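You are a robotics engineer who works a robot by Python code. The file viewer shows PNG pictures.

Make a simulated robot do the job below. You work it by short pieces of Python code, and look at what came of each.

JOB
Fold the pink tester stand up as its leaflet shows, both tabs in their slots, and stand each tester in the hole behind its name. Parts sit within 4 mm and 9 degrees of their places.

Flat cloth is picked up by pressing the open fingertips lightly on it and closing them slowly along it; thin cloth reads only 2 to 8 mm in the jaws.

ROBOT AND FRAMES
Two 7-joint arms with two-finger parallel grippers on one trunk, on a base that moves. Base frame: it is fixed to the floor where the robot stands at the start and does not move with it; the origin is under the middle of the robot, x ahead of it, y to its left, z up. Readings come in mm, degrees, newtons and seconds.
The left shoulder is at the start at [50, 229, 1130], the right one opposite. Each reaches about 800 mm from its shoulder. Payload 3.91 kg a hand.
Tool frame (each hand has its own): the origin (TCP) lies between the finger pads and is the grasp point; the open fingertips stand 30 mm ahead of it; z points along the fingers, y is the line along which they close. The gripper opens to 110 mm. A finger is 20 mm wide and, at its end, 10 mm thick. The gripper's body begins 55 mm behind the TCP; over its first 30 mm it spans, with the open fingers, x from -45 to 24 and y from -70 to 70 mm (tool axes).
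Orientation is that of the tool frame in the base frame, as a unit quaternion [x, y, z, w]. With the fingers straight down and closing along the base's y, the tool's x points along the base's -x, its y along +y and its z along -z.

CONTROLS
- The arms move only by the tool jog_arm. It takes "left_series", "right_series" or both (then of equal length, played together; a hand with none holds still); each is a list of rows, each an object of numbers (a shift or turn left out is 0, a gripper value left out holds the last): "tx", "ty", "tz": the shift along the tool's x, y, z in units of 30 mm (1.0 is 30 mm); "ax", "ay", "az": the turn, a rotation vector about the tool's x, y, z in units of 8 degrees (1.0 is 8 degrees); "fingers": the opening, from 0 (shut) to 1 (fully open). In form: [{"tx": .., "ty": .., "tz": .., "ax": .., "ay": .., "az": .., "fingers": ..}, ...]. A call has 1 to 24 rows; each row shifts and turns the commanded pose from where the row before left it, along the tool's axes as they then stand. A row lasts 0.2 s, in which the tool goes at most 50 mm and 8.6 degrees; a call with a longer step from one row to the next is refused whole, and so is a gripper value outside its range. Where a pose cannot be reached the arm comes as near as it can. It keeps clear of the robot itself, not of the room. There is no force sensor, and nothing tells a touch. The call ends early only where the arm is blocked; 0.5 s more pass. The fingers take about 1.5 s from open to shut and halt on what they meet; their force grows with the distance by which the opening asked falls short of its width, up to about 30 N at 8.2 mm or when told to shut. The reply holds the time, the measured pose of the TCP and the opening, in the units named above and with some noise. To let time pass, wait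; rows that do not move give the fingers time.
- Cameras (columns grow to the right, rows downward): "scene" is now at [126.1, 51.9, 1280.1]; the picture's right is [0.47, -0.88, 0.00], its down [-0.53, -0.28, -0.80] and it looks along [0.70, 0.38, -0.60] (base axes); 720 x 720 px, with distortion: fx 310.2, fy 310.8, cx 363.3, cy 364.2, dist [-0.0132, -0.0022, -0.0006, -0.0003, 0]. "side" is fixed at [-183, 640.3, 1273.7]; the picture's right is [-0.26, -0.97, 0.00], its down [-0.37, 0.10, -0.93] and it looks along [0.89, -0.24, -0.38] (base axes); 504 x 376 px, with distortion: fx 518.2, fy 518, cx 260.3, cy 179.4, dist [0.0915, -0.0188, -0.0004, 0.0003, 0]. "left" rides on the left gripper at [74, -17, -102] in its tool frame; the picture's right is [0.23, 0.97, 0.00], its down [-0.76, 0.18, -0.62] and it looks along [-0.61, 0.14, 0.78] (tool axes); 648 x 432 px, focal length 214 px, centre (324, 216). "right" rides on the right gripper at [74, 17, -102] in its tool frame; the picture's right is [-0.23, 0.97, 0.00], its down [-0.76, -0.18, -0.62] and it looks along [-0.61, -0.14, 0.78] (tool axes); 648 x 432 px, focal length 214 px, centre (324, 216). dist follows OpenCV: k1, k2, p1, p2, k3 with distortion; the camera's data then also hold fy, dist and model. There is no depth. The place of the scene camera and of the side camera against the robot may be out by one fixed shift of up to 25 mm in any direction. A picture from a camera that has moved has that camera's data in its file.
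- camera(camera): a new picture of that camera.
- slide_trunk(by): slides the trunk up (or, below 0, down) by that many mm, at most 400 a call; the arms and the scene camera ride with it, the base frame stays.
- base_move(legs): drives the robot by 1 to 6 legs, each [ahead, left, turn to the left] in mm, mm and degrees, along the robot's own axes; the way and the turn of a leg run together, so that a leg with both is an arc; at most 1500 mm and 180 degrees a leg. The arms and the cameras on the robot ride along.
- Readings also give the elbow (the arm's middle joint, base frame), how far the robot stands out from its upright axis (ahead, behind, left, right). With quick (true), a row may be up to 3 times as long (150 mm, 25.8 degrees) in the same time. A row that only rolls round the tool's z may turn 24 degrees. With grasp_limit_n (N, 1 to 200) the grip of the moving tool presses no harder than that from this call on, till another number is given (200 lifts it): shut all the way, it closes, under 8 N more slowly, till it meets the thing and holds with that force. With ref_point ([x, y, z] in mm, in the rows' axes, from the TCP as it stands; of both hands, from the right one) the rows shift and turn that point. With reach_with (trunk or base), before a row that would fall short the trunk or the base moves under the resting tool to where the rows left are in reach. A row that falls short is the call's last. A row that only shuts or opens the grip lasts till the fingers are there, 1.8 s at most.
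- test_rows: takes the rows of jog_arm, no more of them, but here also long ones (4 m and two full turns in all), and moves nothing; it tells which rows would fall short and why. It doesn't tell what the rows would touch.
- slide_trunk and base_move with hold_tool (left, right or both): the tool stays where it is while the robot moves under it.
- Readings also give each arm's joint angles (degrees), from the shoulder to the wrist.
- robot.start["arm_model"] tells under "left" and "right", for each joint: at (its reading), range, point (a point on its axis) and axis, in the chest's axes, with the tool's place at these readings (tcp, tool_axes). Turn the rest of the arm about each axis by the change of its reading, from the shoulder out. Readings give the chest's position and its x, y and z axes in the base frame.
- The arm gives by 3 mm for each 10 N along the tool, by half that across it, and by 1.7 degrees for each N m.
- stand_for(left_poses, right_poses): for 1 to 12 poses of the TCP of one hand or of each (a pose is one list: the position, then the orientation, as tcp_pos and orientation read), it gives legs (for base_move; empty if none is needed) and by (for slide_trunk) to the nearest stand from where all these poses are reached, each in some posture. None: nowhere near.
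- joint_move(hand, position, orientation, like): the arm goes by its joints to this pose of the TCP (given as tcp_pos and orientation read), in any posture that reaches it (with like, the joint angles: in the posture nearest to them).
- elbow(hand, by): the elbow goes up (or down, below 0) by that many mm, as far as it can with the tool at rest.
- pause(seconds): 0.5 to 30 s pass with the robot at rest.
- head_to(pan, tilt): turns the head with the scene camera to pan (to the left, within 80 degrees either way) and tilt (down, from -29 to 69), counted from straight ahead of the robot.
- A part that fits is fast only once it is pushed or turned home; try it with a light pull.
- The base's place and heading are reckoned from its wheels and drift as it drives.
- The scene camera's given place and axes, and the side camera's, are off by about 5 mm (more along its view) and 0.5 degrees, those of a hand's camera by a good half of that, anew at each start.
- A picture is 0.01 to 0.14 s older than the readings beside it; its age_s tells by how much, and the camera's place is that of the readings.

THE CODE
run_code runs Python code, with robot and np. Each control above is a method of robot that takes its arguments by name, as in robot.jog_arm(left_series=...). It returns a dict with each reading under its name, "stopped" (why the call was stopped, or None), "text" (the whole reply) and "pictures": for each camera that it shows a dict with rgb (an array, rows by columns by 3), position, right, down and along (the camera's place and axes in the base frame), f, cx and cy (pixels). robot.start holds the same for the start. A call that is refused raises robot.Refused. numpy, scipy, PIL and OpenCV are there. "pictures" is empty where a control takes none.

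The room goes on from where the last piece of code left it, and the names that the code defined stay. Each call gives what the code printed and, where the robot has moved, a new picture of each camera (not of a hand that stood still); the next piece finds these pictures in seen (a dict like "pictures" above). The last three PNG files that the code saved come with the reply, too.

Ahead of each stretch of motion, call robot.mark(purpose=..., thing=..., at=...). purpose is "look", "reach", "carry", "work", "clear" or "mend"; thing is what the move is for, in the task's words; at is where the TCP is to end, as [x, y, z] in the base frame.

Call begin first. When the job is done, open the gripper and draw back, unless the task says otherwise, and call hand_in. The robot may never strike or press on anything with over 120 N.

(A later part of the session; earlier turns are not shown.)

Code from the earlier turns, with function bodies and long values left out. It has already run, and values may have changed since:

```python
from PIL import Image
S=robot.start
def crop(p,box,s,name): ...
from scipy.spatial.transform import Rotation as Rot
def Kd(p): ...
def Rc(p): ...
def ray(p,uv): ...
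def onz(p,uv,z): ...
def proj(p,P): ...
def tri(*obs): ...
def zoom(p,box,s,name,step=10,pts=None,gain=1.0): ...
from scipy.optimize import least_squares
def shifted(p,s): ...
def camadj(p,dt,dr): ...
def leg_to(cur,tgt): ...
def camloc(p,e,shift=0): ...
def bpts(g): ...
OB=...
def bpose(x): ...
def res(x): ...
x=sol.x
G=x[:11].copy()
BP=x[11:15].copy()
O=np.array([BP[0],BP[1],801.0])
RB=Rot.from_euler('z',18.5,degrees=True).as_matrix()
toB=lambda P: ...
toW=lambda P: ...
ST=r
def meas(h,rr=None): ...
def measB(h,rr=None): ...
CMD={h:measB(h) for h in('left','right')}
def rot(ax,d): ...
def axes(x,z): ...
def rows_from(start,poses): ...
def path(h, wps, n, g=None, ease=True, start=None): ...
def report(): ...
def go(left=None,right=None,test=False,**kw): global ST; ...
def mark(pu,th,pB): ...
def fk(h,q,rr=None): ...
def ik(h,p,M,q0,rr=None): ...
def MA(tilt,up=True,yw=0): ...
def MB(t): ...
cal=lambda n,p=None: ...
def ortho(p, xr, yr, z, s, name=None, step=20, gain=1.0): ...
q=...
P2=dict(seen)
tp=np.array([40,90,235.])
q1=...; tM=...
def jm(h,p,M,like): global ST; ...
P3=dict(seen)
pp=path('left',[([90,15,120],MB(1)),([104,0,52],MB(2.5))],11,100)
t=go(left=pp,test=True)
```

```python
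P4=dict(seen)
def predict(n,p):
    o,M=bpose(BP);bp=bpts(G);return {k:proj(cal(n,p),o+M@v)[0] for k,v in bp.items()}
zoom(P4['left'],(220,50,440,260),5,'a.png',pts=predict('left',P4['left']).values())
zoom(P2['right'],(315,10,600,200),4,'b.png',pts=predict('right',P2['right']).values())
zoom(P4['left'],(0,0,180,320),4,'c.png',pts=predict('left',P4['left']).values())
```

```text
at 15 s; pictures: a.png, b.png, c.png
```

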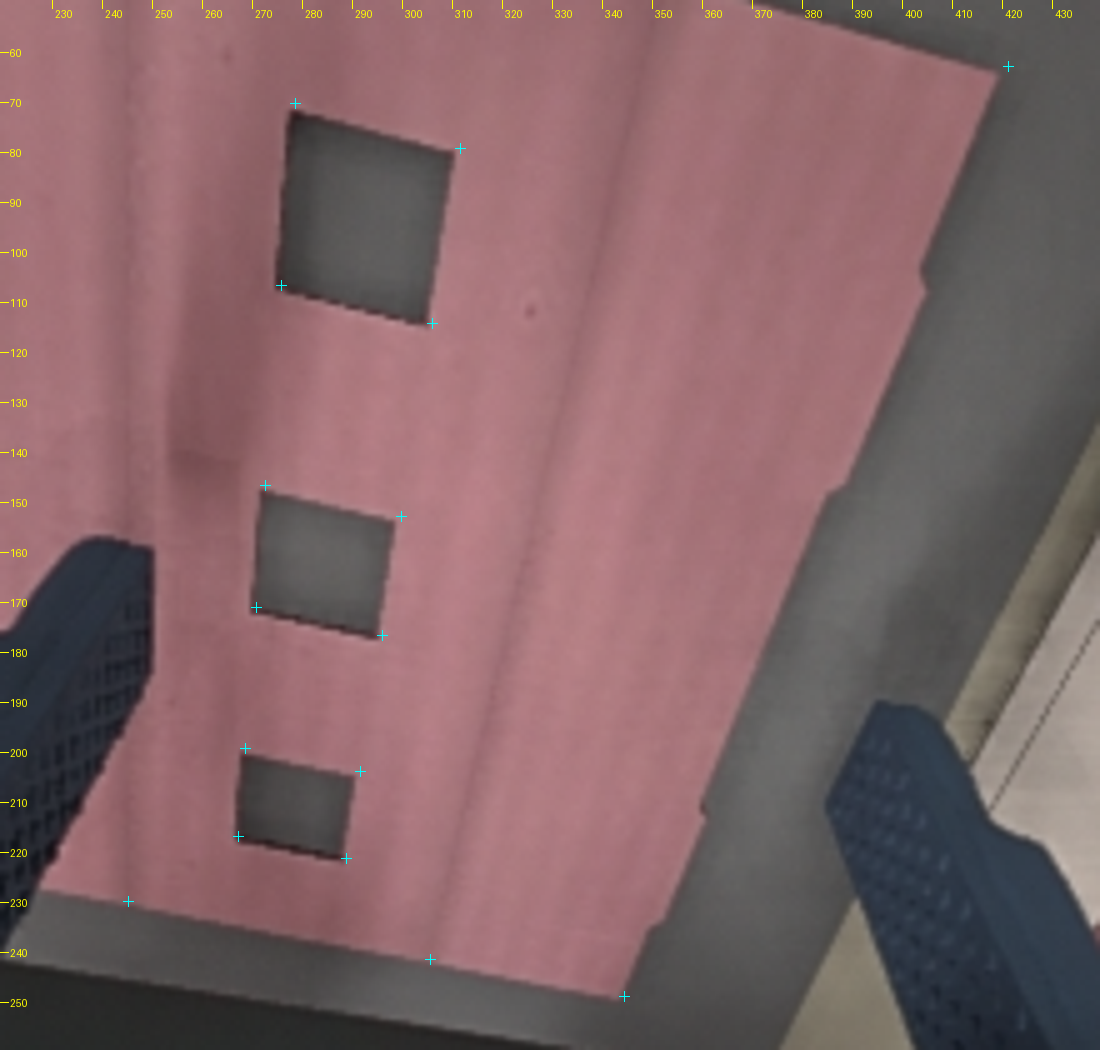

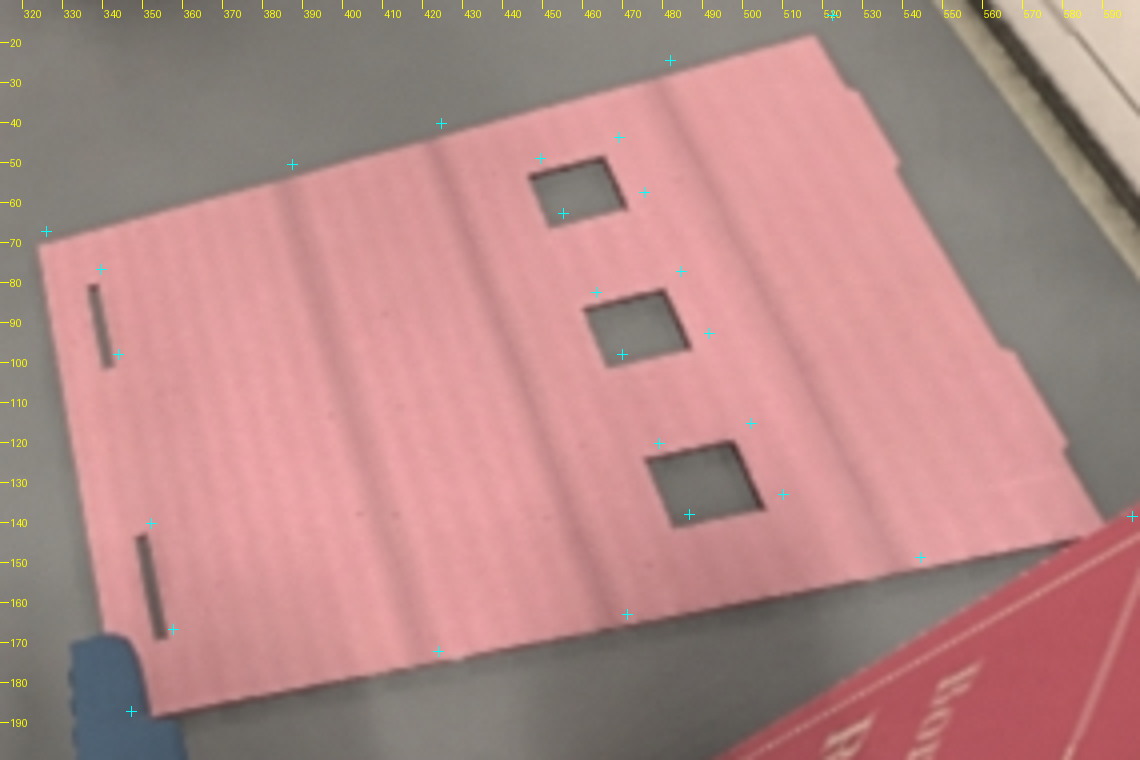

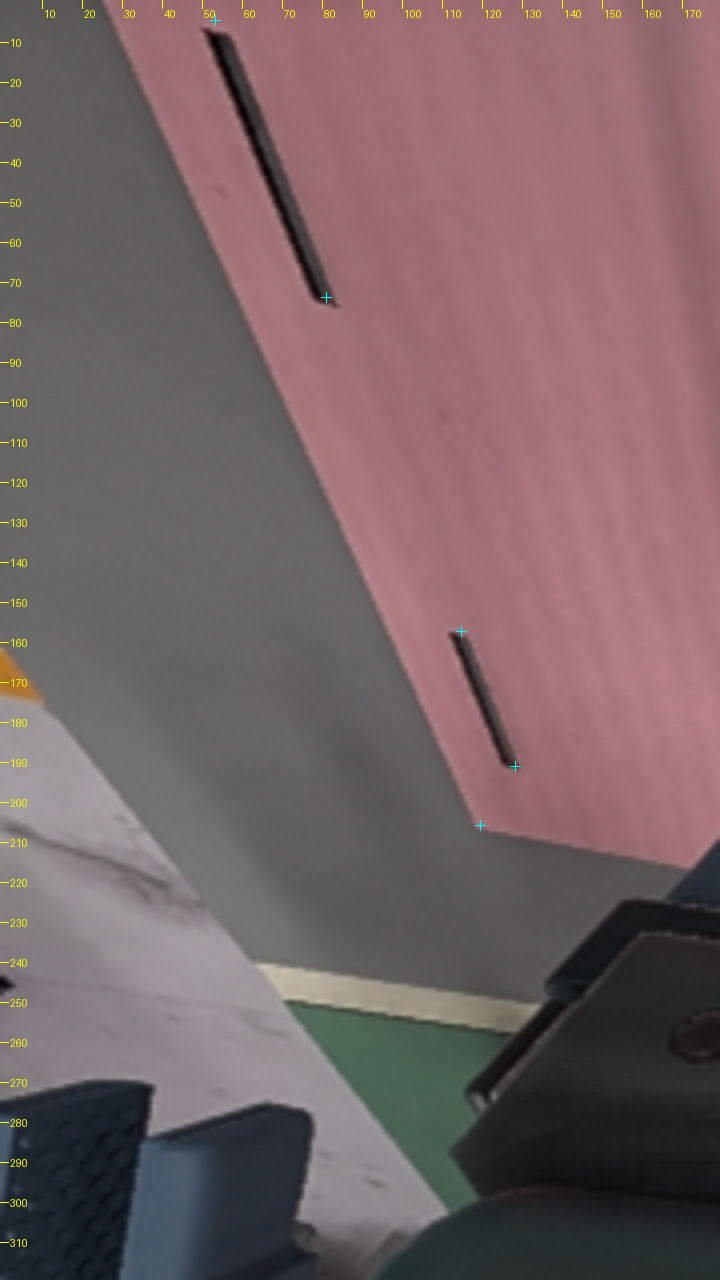

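```python
zoom(P2['right'],(265,155,385,270),9,'a.png')
zoom(P3['left'],(190,55,380,195),6,'b.png',pts=predict('left',P3['left']).values())
print(P4['left']['position'],P2['right']['position'])
```

```text
[788.5 190.1 954.8] [ 708.3  -88.9 1004.6]
at 15 s; pictures: a.png, b.png
```

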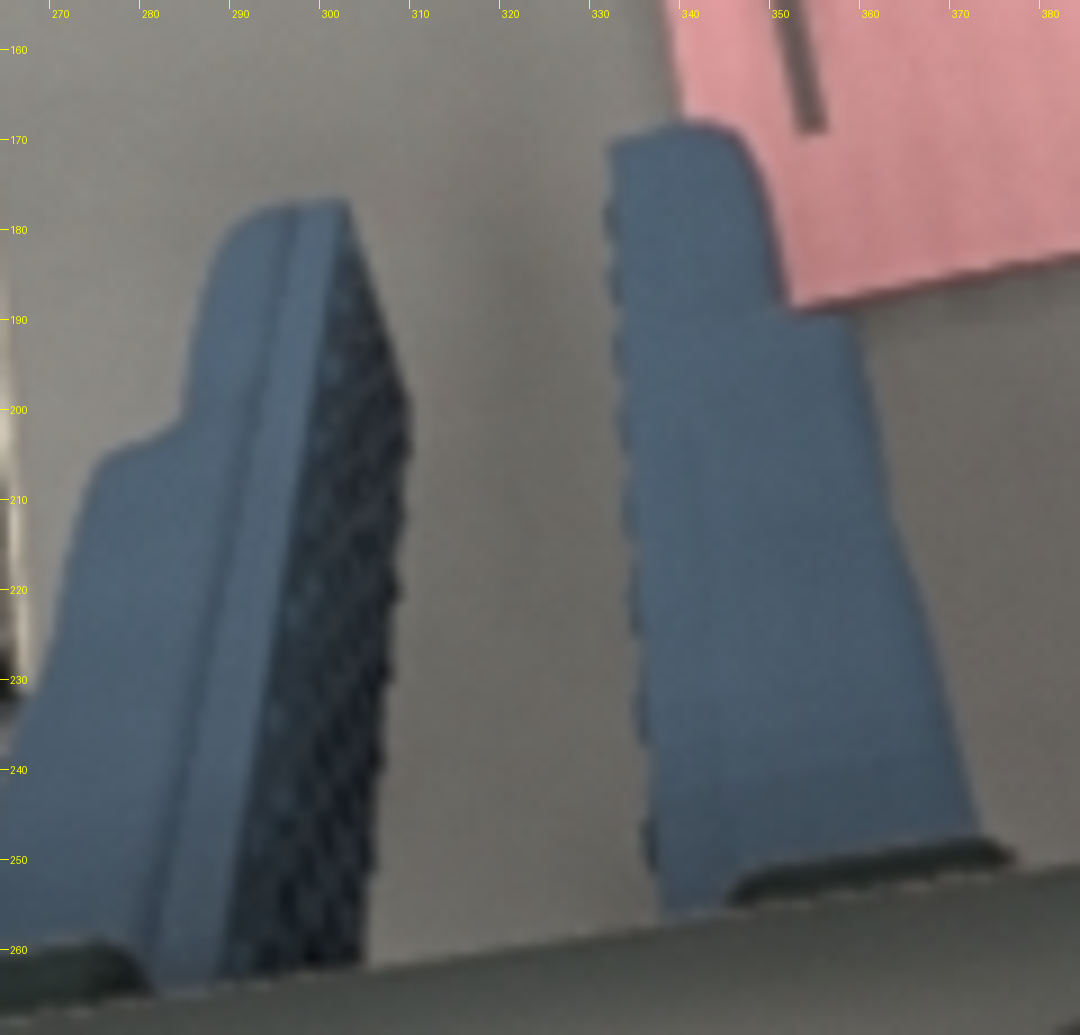

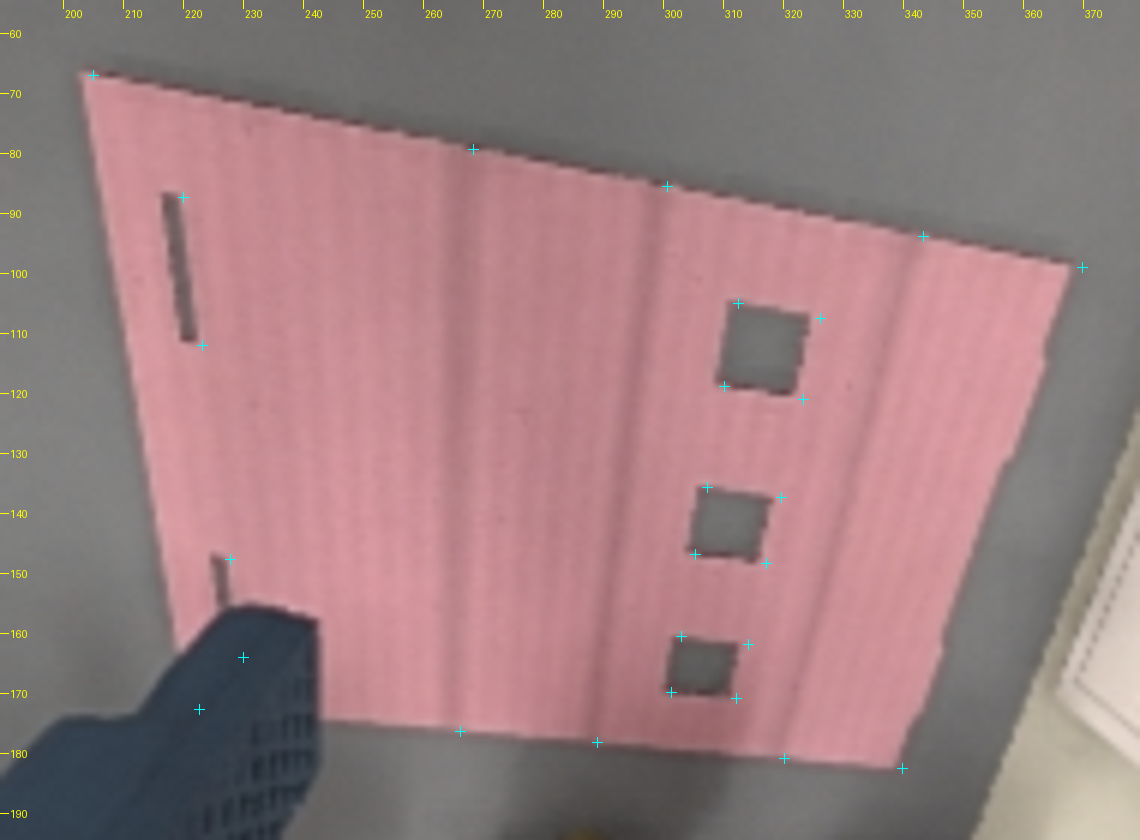

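```python
OB+= [('left',1,P4['left'],dict(FL=(419,64),FR=(343,249.6),NR=(118.5,206.5),h1nl=(277.3,71.2),h1fl=(310.5,80),h1nr=(274.4,107.6),h1fr=(305,114.8),h2nl=(271.5,147.5),h2fl=(298.4,153.7),h2nr=(269.7,172),h2fr=(295,177.4),h3nl=(267.6,200.2),h3fl=(290.6,204.8),h3nr=(266.3,217.7),h3fr=(287.8,221.8),slotL_l=(53.3,7.2),slotL_r=(81,75.3),slotR_l=(113.5,157.7),slotR_r=(127.5,191.5))),
 ('right',1,P2['right'],dict(NL=(323.8,70.7),FL=(518.3,18),c1L=(385.5,54.2),c2L=(421.8,44.2),c3L=(478.7,28.6),c1R=(421,174.3),c2R=(468,165.7),c3R=(539.5,152.3),h1nl=(446.3,52.9),h1fl=(465.8,48),h1nr=(452,66.6),h1fr=(471.8,61.8),h2nl=(460,86.4),h2fl=(480.6,81.4),h2nr=(466.3,101.4),h2fr=(487.8,96.7),h3nl=(475.6,123.9),h3fl=(498,119),h3nr=(482.7,141.6),h3fr=(506.2,136.8),slotL_l=(337.5,80.4),slotL_r=(341.7,101.5),slotR_l=(349.7,142.9),slotR_r=(354.8,169.3))),
 ('left',1,P3['left'],dict(NL=(202.7,66.3),FL=(368,98.4),FR=(338.4,182.3),c1L=(266.3,78.7),c2L=(298.8,85),c3L=(341.3,93.2),c2R=(288.3,177.8),c3R=(319.3,180.5),slotL_l=(217.8,86.6),slotL_r=(221,111.5),slotR_l=(225.8,147),h1nl=(310.7,104.3),h1fl=(324.5,106.7),h1nr=(308.6,118.4),h1fr=(321.7,120.5),h2nl=(305.7,135.3),h2fl=(318,137),h2nr=(303.7,146.7),h2fr=(315.7,148.2),h3nl=(301.3,160.2),h3fl=(312.5,161.4),h3nr=(300.1,169.8),h3fr=(310.7,170.8)))]
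def toolcam(h):
    s=1 if h=='left' else -1
    p=S['pictures'][h];tp,M=meas(h,S)
    return dict(p,position=M.T@(p['position']-tp),right=M.T@p['right'],down=M.T@p['down'],along=M.T@p['along'])
for h in('left','right'):
    t=toolcam(h);print(t['position'],Rc(t).T.round(4).tolist())
TC={h:dict(toolcam(h),position=np.array([74,-17 if h=='left' else 17,-102.])) for h in('left','right')}
TC['left']['position']=np.array([73.5,-17.2,-102.3]);TC['right']['position']=np.array([73.9,17.4,-102.3])
FO=[('left',100,(1,1),(394.7,189.6)),('left',100,(-1,1),(384.7,210)),('left',100,(1,-1),(250.3,159)),('left',100,(-1,-1),(250.2,184.5)),('left',110,(1,-1),(242.6,157.6)),('left',110,(-1,-1),(243.3,183)),
    ('right',18.5,(1,-1),(303,176.6)),('right',18.5,(-1,-1),(310.2,199)),('right',18.5,(1,1),(332,170.4))]
def res(x):
    g=x[:11];o,M=bpose(x[11:15]);E=dict(scene=x[15:21],left=x[21:27],right=x[27:33]);dr=x[33:36];fg=x[36:39];pe=x[39:].reshape(-1,6)
    bp=bpts(g);r=[]
    for i,(cam,t,p,d) in enumerate(OB):
        q=camloc(p,E[cam]+pe[i]);oo,MM=(o,M) if t else bpose(x[11:15]+np.array([dr[0],dr[1],0,dr[2]]))
        r+=list(((proj(q,[oo+MM@bp[k] for k in d])-np.array(list(d.values())))/0.3).ravel())
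        r+=list(pe[i,:3]/0.6)+list(pe[i,3:]/0.12)
    for h,w,(a,b),uv in FO:
        r+=list((proj(camloc(TC[h],E[h]),[a*fg[0],b*(w/2+fg[1]),fg[2]])[0]-uv)/0.6)
    r+=[(fg[0]-10)/.5,fg[1]/.5,(fg[2]-30)/.5]
    r+=list(E['scene'][:3]/15)+list(E['scene'][3:]/0.4)
    for h in('left','right'): r+=list(E[h][:3]/1.8)+list(E[h][3:]/0.2)
    r+=list(dr/np.array([4,4,.4]))
    return np.array(r)
x0=np.r_[x,[10,0,30],np.zeros(6*len(OB))]
sol=least_squares(res,x0);x2=sol.x
sg=np.sqrt(np.diag(np.linalg.inv(sol.jac.T@sol.jac)))
print(sol.cost,len(sol.fun));print(x2[:11],sg[:11]);print(x2[11:15],sg[11:15],toB(x2[11:14]));print(x2[15:33].reshape(3,6));print(x2[33:39]);print(x2[39:].reshape(-1,6))
```

```text
[  72.8   -17.8  -102.15] [[0.2281, 0.9736, 0.0008], [-0.7599, 0.1785, -0.6251], [-0.6088, 0.142, 0.7805]]
[  74.79   18.2  -102.85] [[-0.2287, 0.9735, -0.0013], [-0.7622, -0.1799, -0.6219], [-0.6056, -0.1412, 0.7831]]
64.93968821331521 390
[159.67  73.76  41.81  60.17  40.29  71.98  47.82  20.28 -59.9   27.95
  59.76] [0.3  0.23 0.22 0.24 0.22 0.2  0.1  0.07 0.2  0.11 0.14]
[722.02  92.34 801.21  18.59] [0.42 0.43 0.71 0.09] [-1.5   0.54  0.21]
[[10.5  12.09 10.18 -0.51 -0.26  0.57]
 [ 0.99 -1.89 -1.98  0.33 -0.12  0.16]
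 [ 1.61 -1.27  4.77  0.21  0.18 -0.13]]
[-2.16  0.03 -0.38  9.48  0.61 29.64]
[[ 0.02  0.02  0.02 -0.05 -0.02  0.05]
 [-0.25 -0.02  0.62 -0.01 -0.1   0.03]
 [ 0.52  0.08 -0.31  0.09 -0.    0.03]
 [-0.17 -0.06 -0.    0.03 -0.01  0.01]
 [ 0.18 -0.04  0.07  0.02  0.07 -0.01]
 [-0.45 -0.48 -0.49  0.07 -0.05 -0.03]
 [ 0.01  0.25 -0.01  0.03  0.07 -0.07]
 [ 0.44  0.53  0.25 -0.1   0.06  0.04]]
at 15 s; pictures: none, as the robot has not moved
```

```python
G=x2[:11].copy();E=dict(scene=x2[15:21].copy(),left=x2[21:27].copy(),right=x2[27:33].copy());BP=x2[11:15].copy()
def setframe(o,yaw):
    global O,RB
    W={h:(toW(c[0]),RB@c[1]) for h,c in CMD.items()}
    O=np.array(o,float);RB=rot('z',yaw)
    for h,(p,M) in W.items():CMD[h]=(toB(p),RB.T@M)
setframe([BP[0],BP[1],800.0],BP[3])
def padpose(X,Y,Z,w,M):  # bottom edge of the far (+y) pad at X,Y,Z
    return np.array([X,Y,Z])-M@np.array([0,w/2,30.])
M=MB(2.0)
tp=padpose(146.5,0.5,0.0,100,M);print(tp)
mark('reach','pink tester stand: far edge of the blank',tp)
go(left=path('left',[(tp,M)],5))
```

```text
[97.58  0.5  31.73]
left tcp [97.5 -0.3 31.8] tip [96.5 -0.3  1.8] err [-0.1 -0.8  0.1] [-0.  -0.2 -0.1] w 99.9 q [75.9, 1.0, -85.7, 50.7, 78.0, -85.4, -41.0] elb [-104.  215.  257.]
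right tcp [ -87.  -126.6   84.6] tip [ -87.  -102.    67.4] err [-0.3 -1.2 -1.4] [-0.1 -0.2  0.3] w 18.5 q [58.6, 66.3, -80.8, 118.5, -62.5, 40.6, -63.2] elb [-278. -506.  259.]
at 16 s; pictures: scene, left, side
```

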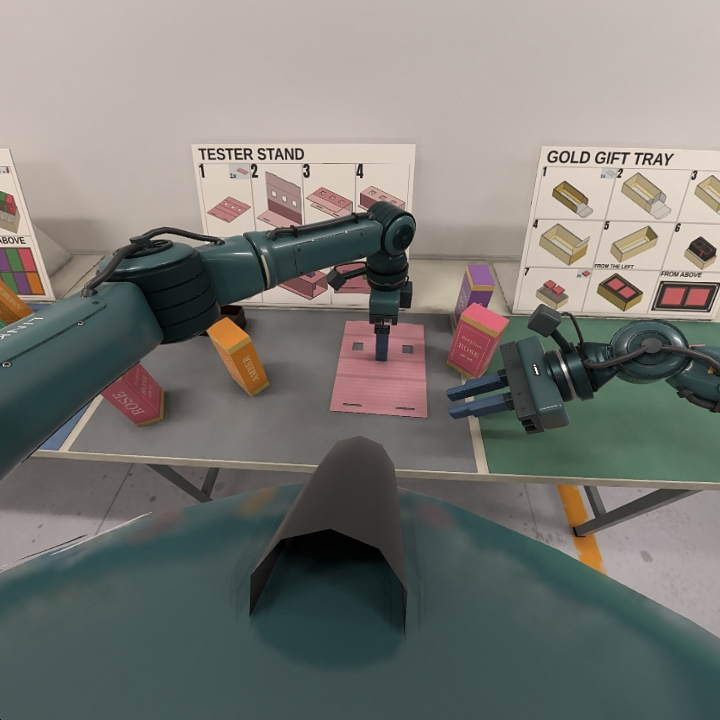

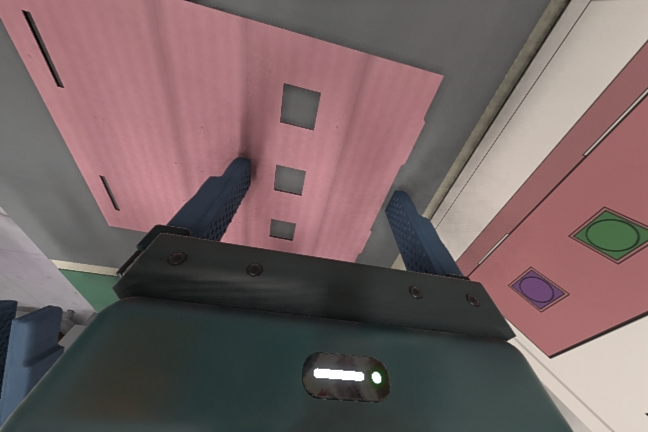

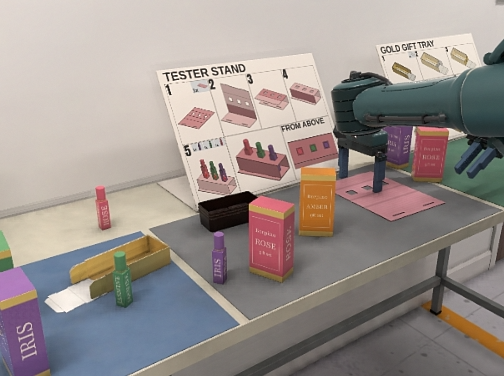

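```python
P5=dict(seen)
mark('carry','pink tester stand: draw the blank clear of the rose box',padpose(97,0.5,-0.8,100,M))
go(left=path('left',[(padpose(144.5,0.8,-0.8,100,M),M),(padpose(132,0.8,-0.8,100,M),M)],4))
ortho(cal('left'),(-100,170),(-100,100),1.3,4,'a.png')
```

```text
left tcp [83.8  2.8 30.3] tip [83.1  2.8  0.3] err [ 0.8  2.  -0.6] [ 0.1 -0.5 -0.1] w 100.4 q [75.4, 3.6, -85.8, 57.1, 77.2, -85.6, -37.2] elb [-104.  229.  253.]
right tcp [ -86.9 -126.6   84.5] tip [ -86.9 -102.1   67.3] err [-0.2 -1.2 -1.5] [ 0.  -0.2  0.1] w 18.5 q [58.6, 66.3, -80.8, 118.5, -62.5, 40.6, -63.2] elb [-278. -506.  259.]
at 17 s; pictures: scene, left, side, a.png
```

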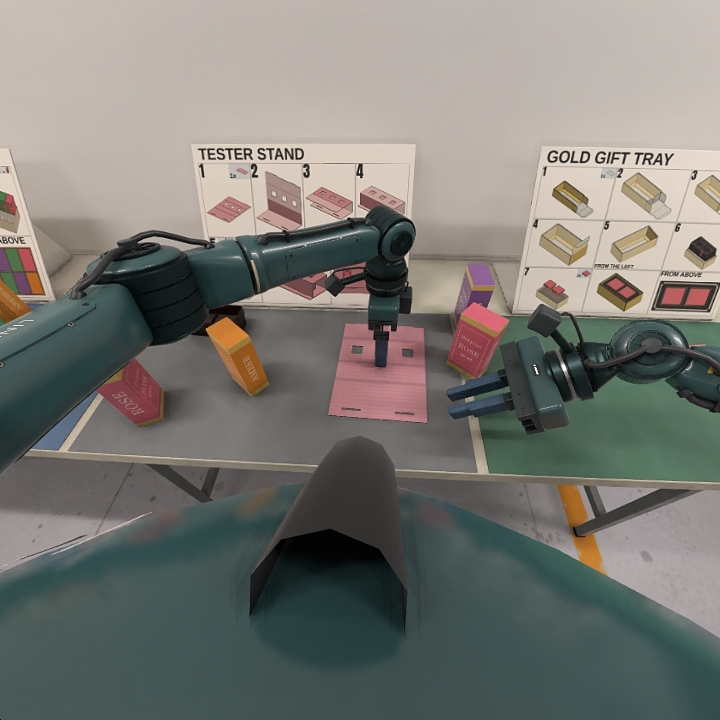

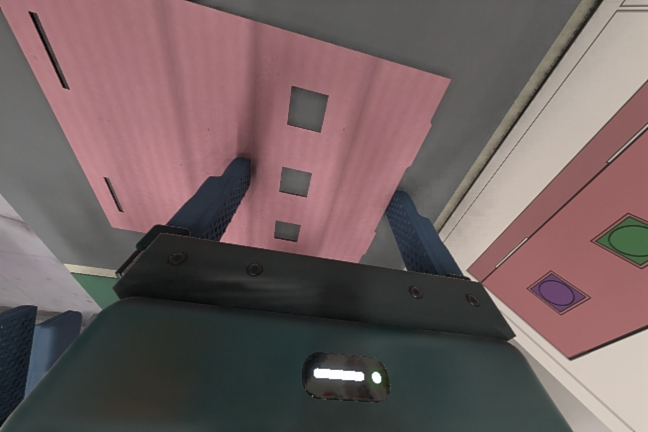

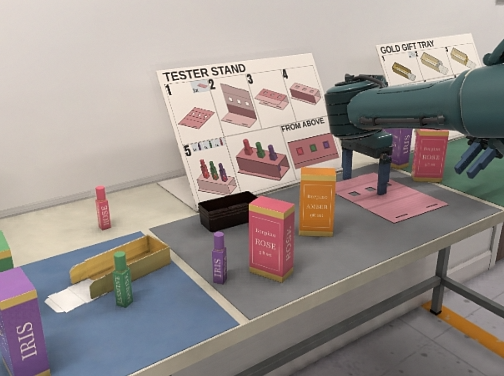

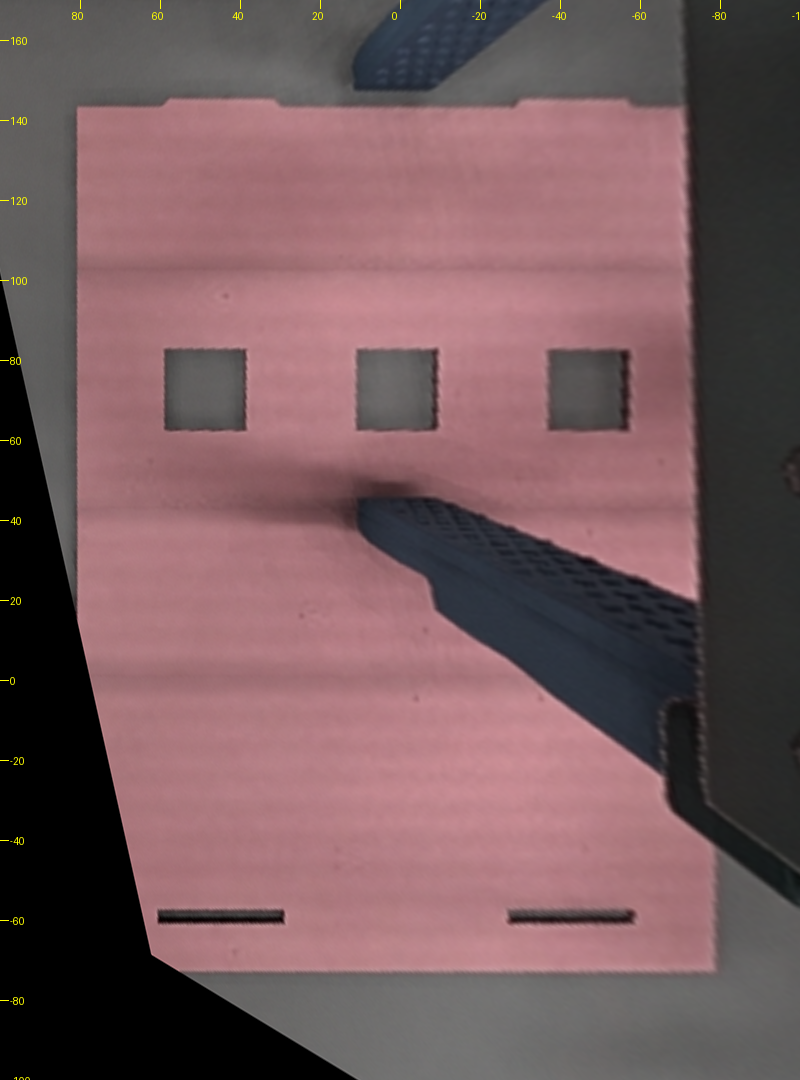

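```python
go(left=path('left',[(padpose(96.5,0,-0.6,100,M),M)],6))
def snap(*names):
    out={}
    for n in names: out[n]=robot.camera(camera=n)['pictures'][n]
    return out
Q=snap('left','right','scene')
ortho(cal('left',Q['left']),(-140,120),(-100,100),1.3,4,'a.png')
ortho(cal('right',Q['right']),(-140,120),(-100,100),1.3,4,'b.png')
```

```text
left tcp [49.3 -0.4 32.3] tip [48.4 -0.4  2.3] err [ 1.8 -0.4  1.2] [ 0.  -0.3 -0.2] w 100.1 q [74.1, 7.9, -85.9, 69.3, 76.1, -87.0, -29.4] elb [-112.  251.  248.]
right tcp [ -86.9 -126.6   84.5] tip [ -86.9 -102.    67.3] err [-0.2 -1.2 -1.5] [ 0.  -0.3  0.2] w 18.5 q [58.7, 66.3, -80.8, 118.5, -62.5, 40.6, -63.2] elb [-278. -506.  259.]
at 19 s; pictures: scene, left, side, a.png, b.png
```

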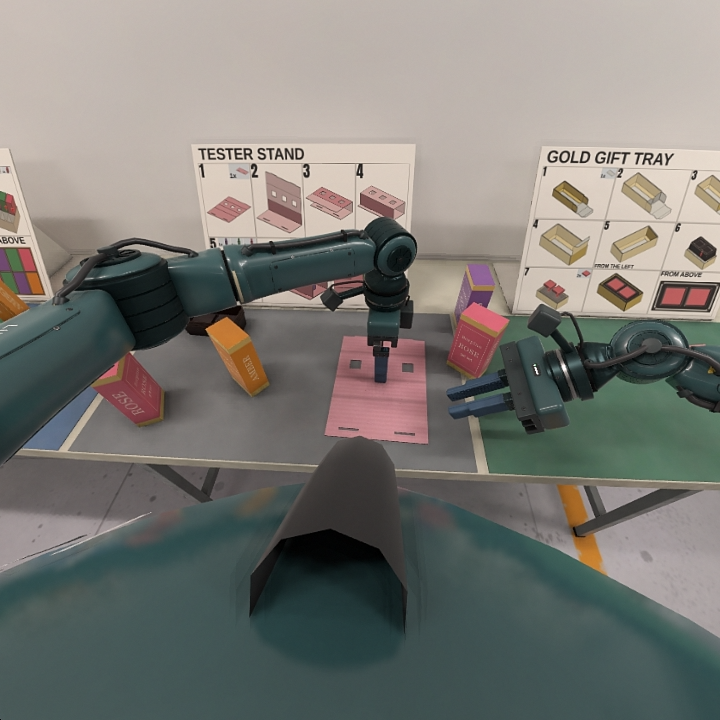

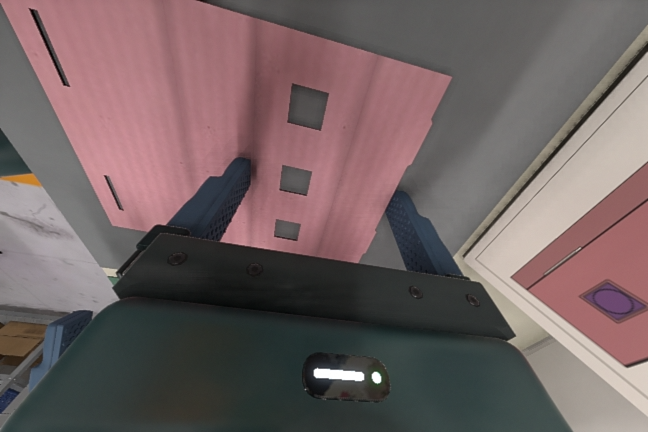

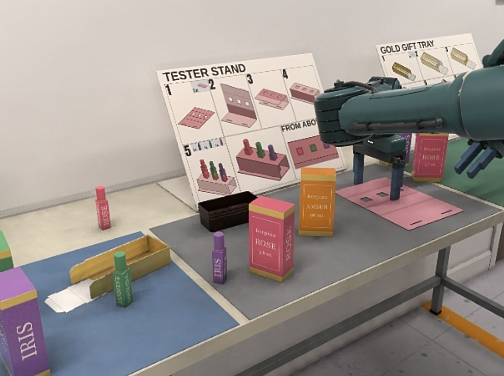

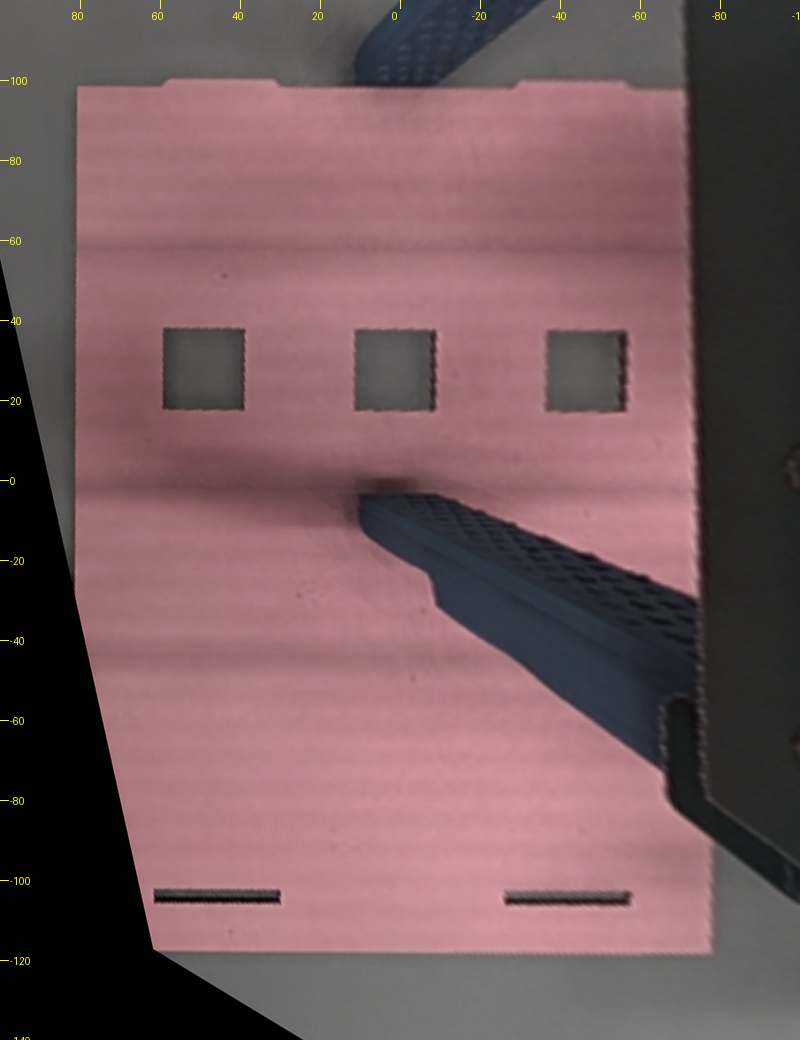

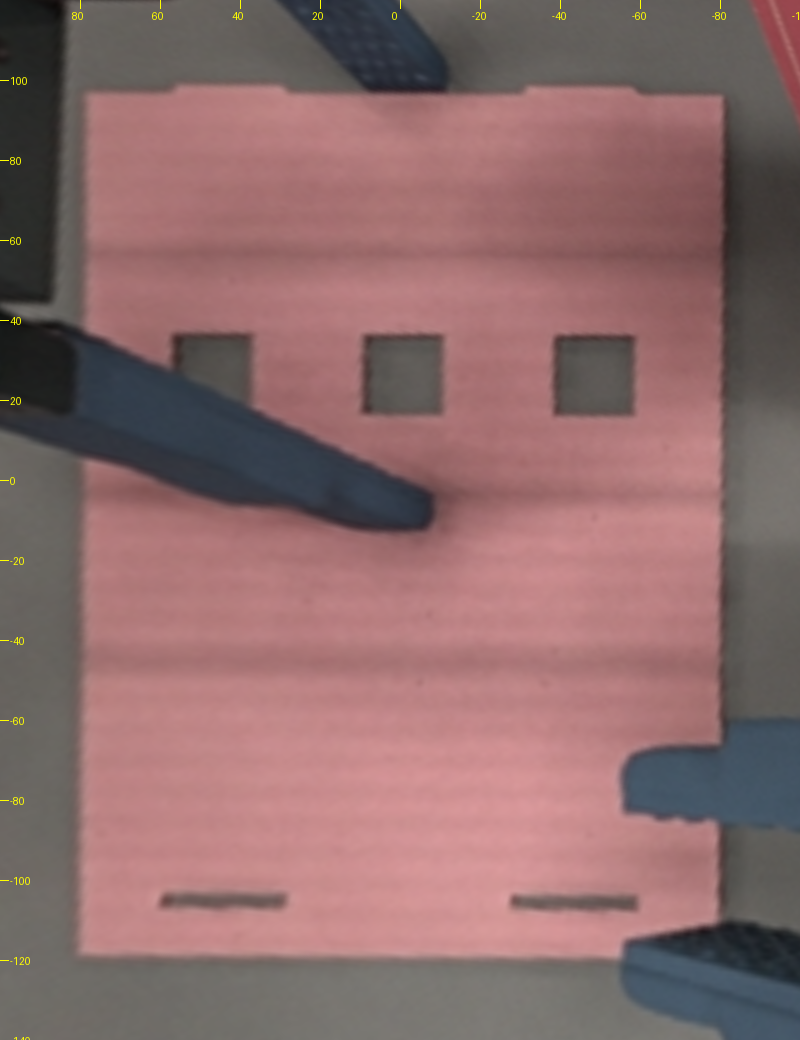

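```python
def camtcp(h,p):
    M=Rc(p)@Rc(TC[h]).T
    return toB(np.array(p['position'])-M@TC[h]['position']),RB.T@M
for nm,p in (('P3',P3['left']),('P4',P4['left']),('P5',P5['left']),('now',Q['left']),('seen',seen['left'])):
    a,b=camtcp('left',p);print(nm,a,b[:,2])
print(CMD['left'][0],measB('left')[0])
for i in range(4):
    rr=robot.camera(camera='left');print(camtcp('left',rr['pictures']['left'])[0],[k for k in rr if 'tcp' in k], measB('left',rr)[0] if 'left_tcp_pos' in rr else None)
print(camtcp('right',Q['right'])[0],CMD['right'][0],measB('right')[0])
print(fk('left',ST['left_joint angles'])[0],fk('right',ST['right_joint angles'])[0])
```

```text
P3 [ 40.93  90.76 234.85] [ 0.17 -0.17 -0.97]
P4 [106.46  -1.85  51.66] [-0.04  0.   -1.  ]
P5 [98.04  1.97 31.77] [-0.03  0.   -1.  ]
now [48.87  1.43 31.39] [-0.03  0.   -1.  ]
seen [48.87  1.43 31.39] [-0.03  0.   -1.  ]
[47.58  0.   31.13] [49.34 -0.39 32.3 ]
[48.87  1.43 31.39] [] None
[48.87  1.43 31.39] [] None
[48.87  1.43 31.39] [] None
[48.87  1.43 31.39] [] None
[ -87.97 -126.15   85.22] [ -86.71 -125.4    86.  ] [ -86.93 -126.63   84.5 ]
[48.78 -0.79 31.64] [ -87.25 -126.73   85.06]
at 19 s; pictures: none, as the robot has not moved
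```

```python
setframe(toW([-44.7,0.4,0]),BP[3]-0.3)
def apose(X,d,Z,tilt):  # lower tip corner at X, d inside the right edge, height Z
    M=MA(tilt);return np.array([X,-80+d,Z])-M@np.array([-10,0,30.]),M
pa,Ma=apose(-31.5,17,-2.5,55);print(pa,CMD['right'][0])
mark('work','pink tester stand: hold the base panel down',pa)
pp=path('right',[(pa+[0,-4,22],Ma),(pa+[0,0,7],Ma)],7)+[(pa+[0,0,3],Ma,None),(pa,Ma,None)]
go(right=pp)
print(camtcp('right',snap('right')['right'])[0],fk('right',ST['right_joint angles'])[0])
```

```text
[-31.5  -81.84  22.9 ] [ -41.35 -126.02   86.  ]
left tcp [94.1 -0.2 32.5] tip [93.1 -0.3  2.5] err [ 1.8 -0.3  1.4] [-0.1 -0.1 -0.2] w 100.0 q [74.1, 7.8, -85.9, 69.0, 76.3, -87.0, -29.6] elb [-68. 250. 248.]
right tcp [-32.1 -81.6  26.8] tip [-32.  -56.9   9.8] err [-0.6  0.2  3.9] [ 0.5 -0.4  0. ] w 18.4 q [53.9, 55.4, -84.1, 110.9, -69.2, 34.0, -62.5] elb [-195. -476.  219.]
[-32.08 -81.19  25.88] [-31.88 -82.38  26.23]
at 21 s; pictures: scene, right, side
```

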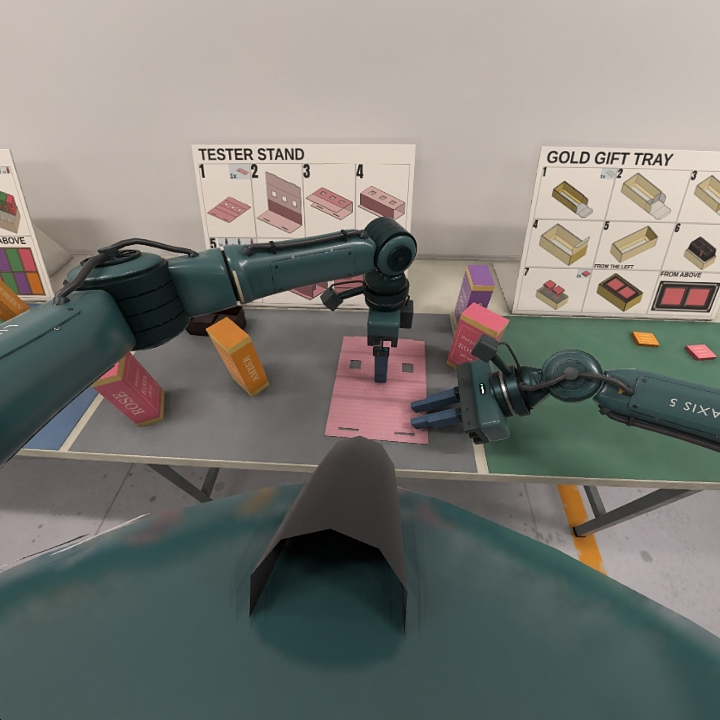

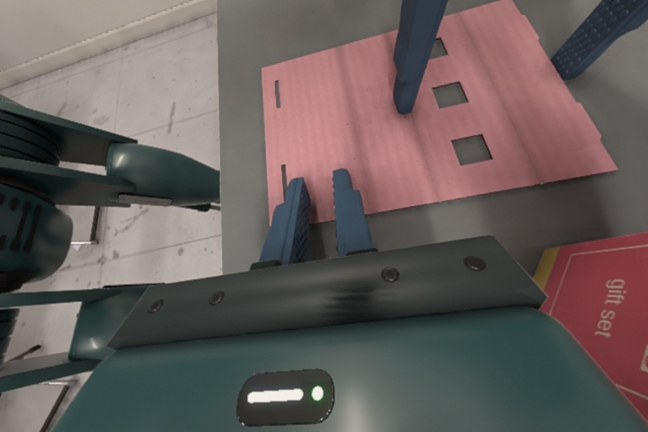

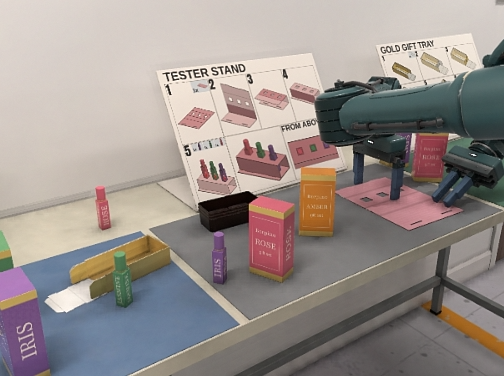

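```python
M=MB(2.0)
pp=[]
for Z,Rr in ((0.3,141.0),(1.8,140.9),(4,140.7),(7,140.4),(11,140.1),(16,139.8),(22,139.5)):
    pp.append((padpose(np.sqrt(Rr**2-Z**2),0,Z,100,M),M,None))
mark('work','pink tester stand: fold the back panel up',pp[-1][0])
go(left=pp,grasp_limit_n=5)
Q=snap('left','right','scene')
Image.fromarray(Q['right']['rgb']).resize((1296,864),Image.BICUBIC).save('a.png')
```

```text
left tcp [88.7  1.3 53.8] tip [87.7  1.2 23.8] err [-0.2  1.3  0.1] [-0.2 -0.2  0.1] w 100.0 q [75.7, 8.8, -84.6, 72.0, 77.2, -89.4, -28.1] elb [-63. 255. 253.]
right tcp [-32.1 -81.8  26.8] tip [-32.  -57.    9.9] err [-0.6  0.   3.9] [ 0.7 -0.3 -0.1] w 18.4 q [53.9, 55.4, -84.0, 110.9, -69.0, 34.1, -62.7] elb [-198. -476.  219.]
at 23 s; pictures: scene, left, side, a.png
```

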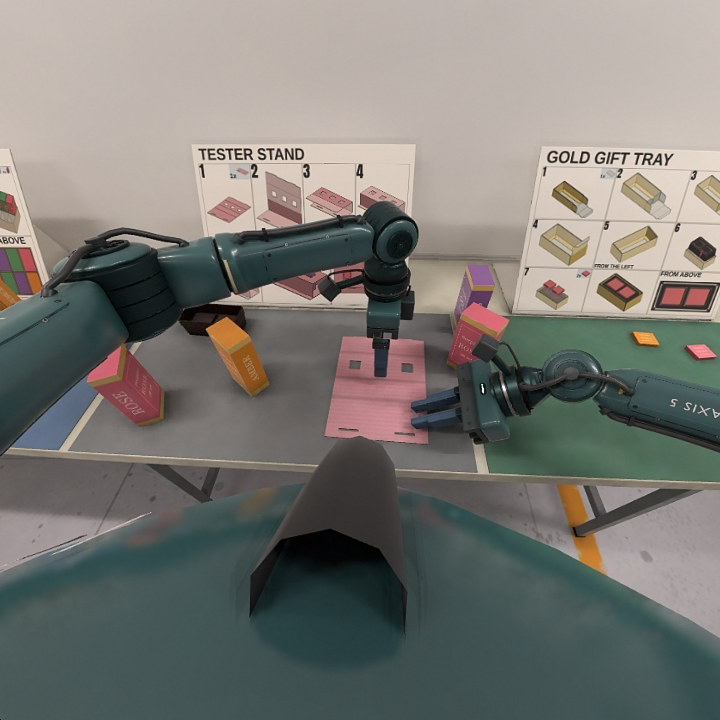

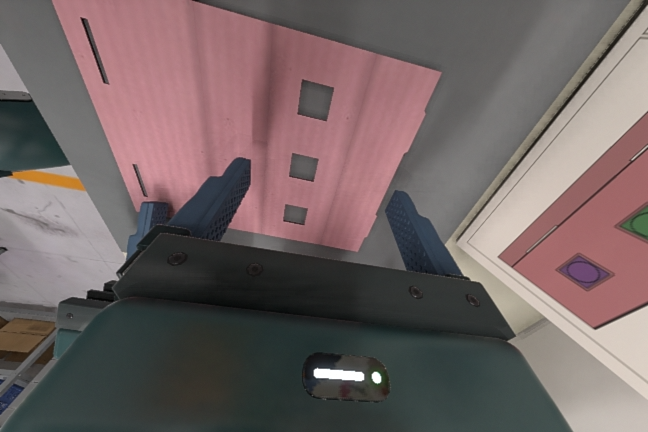

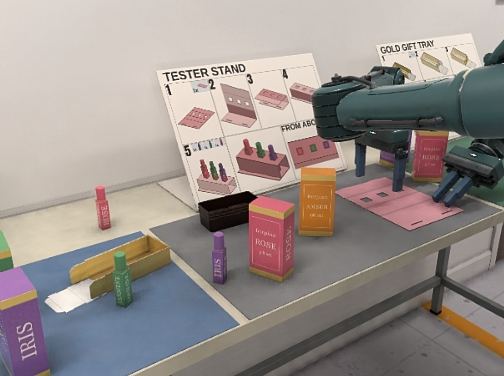

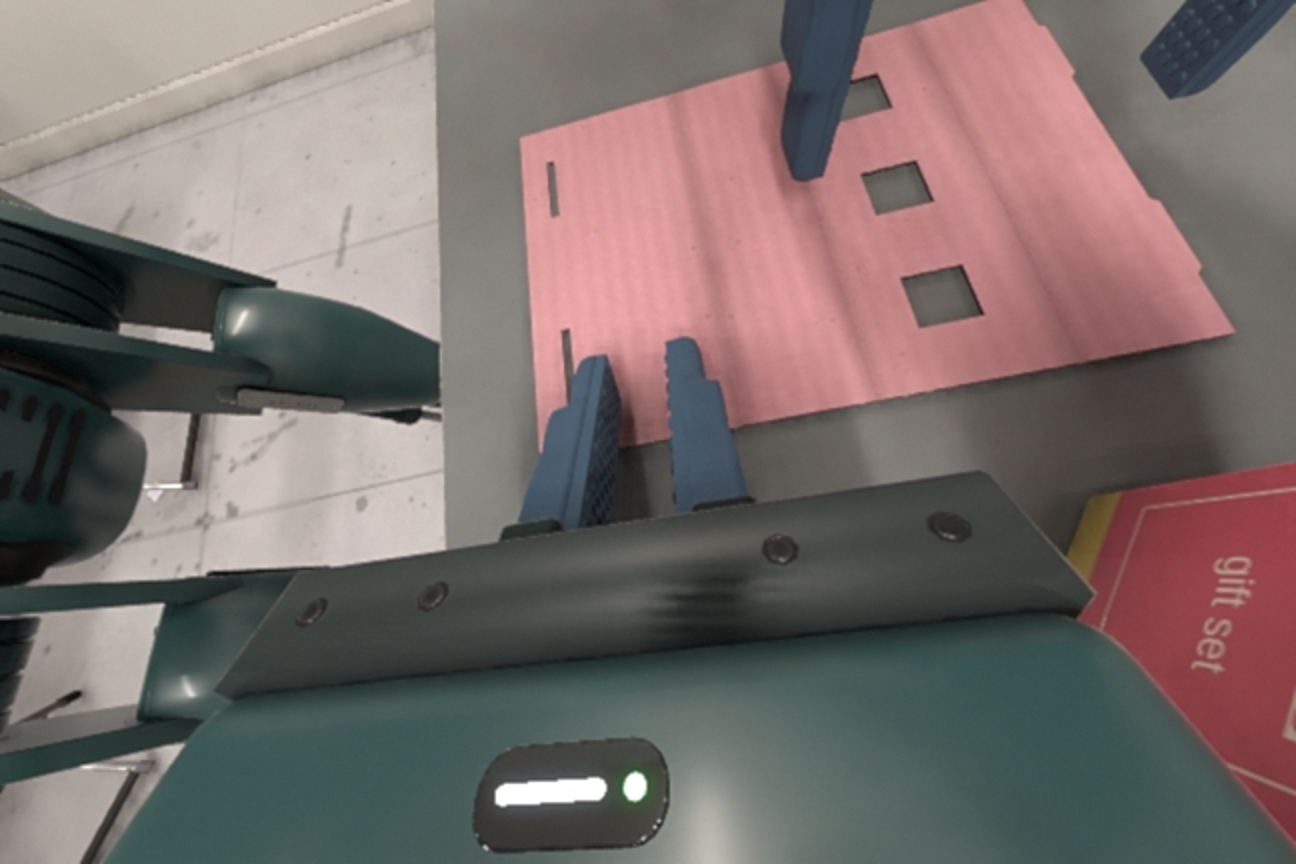

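```python
Q6=Q
ortho(cal('left',Q['left']),(-90,160),(-100,100),1.3,4,'a.png')
ortho(cal('right',Q['right']),(-90,160),(-100,100),1.3,4,'b.png')
zoom(Q['side'],(325,160,475,240),8,'c.png') if 'side' in Q else zoom(seen['side'],(325,160,475,240),8,'c.png')
```

```text
at 23 s; pictures: a.png, b.png, c.png
```

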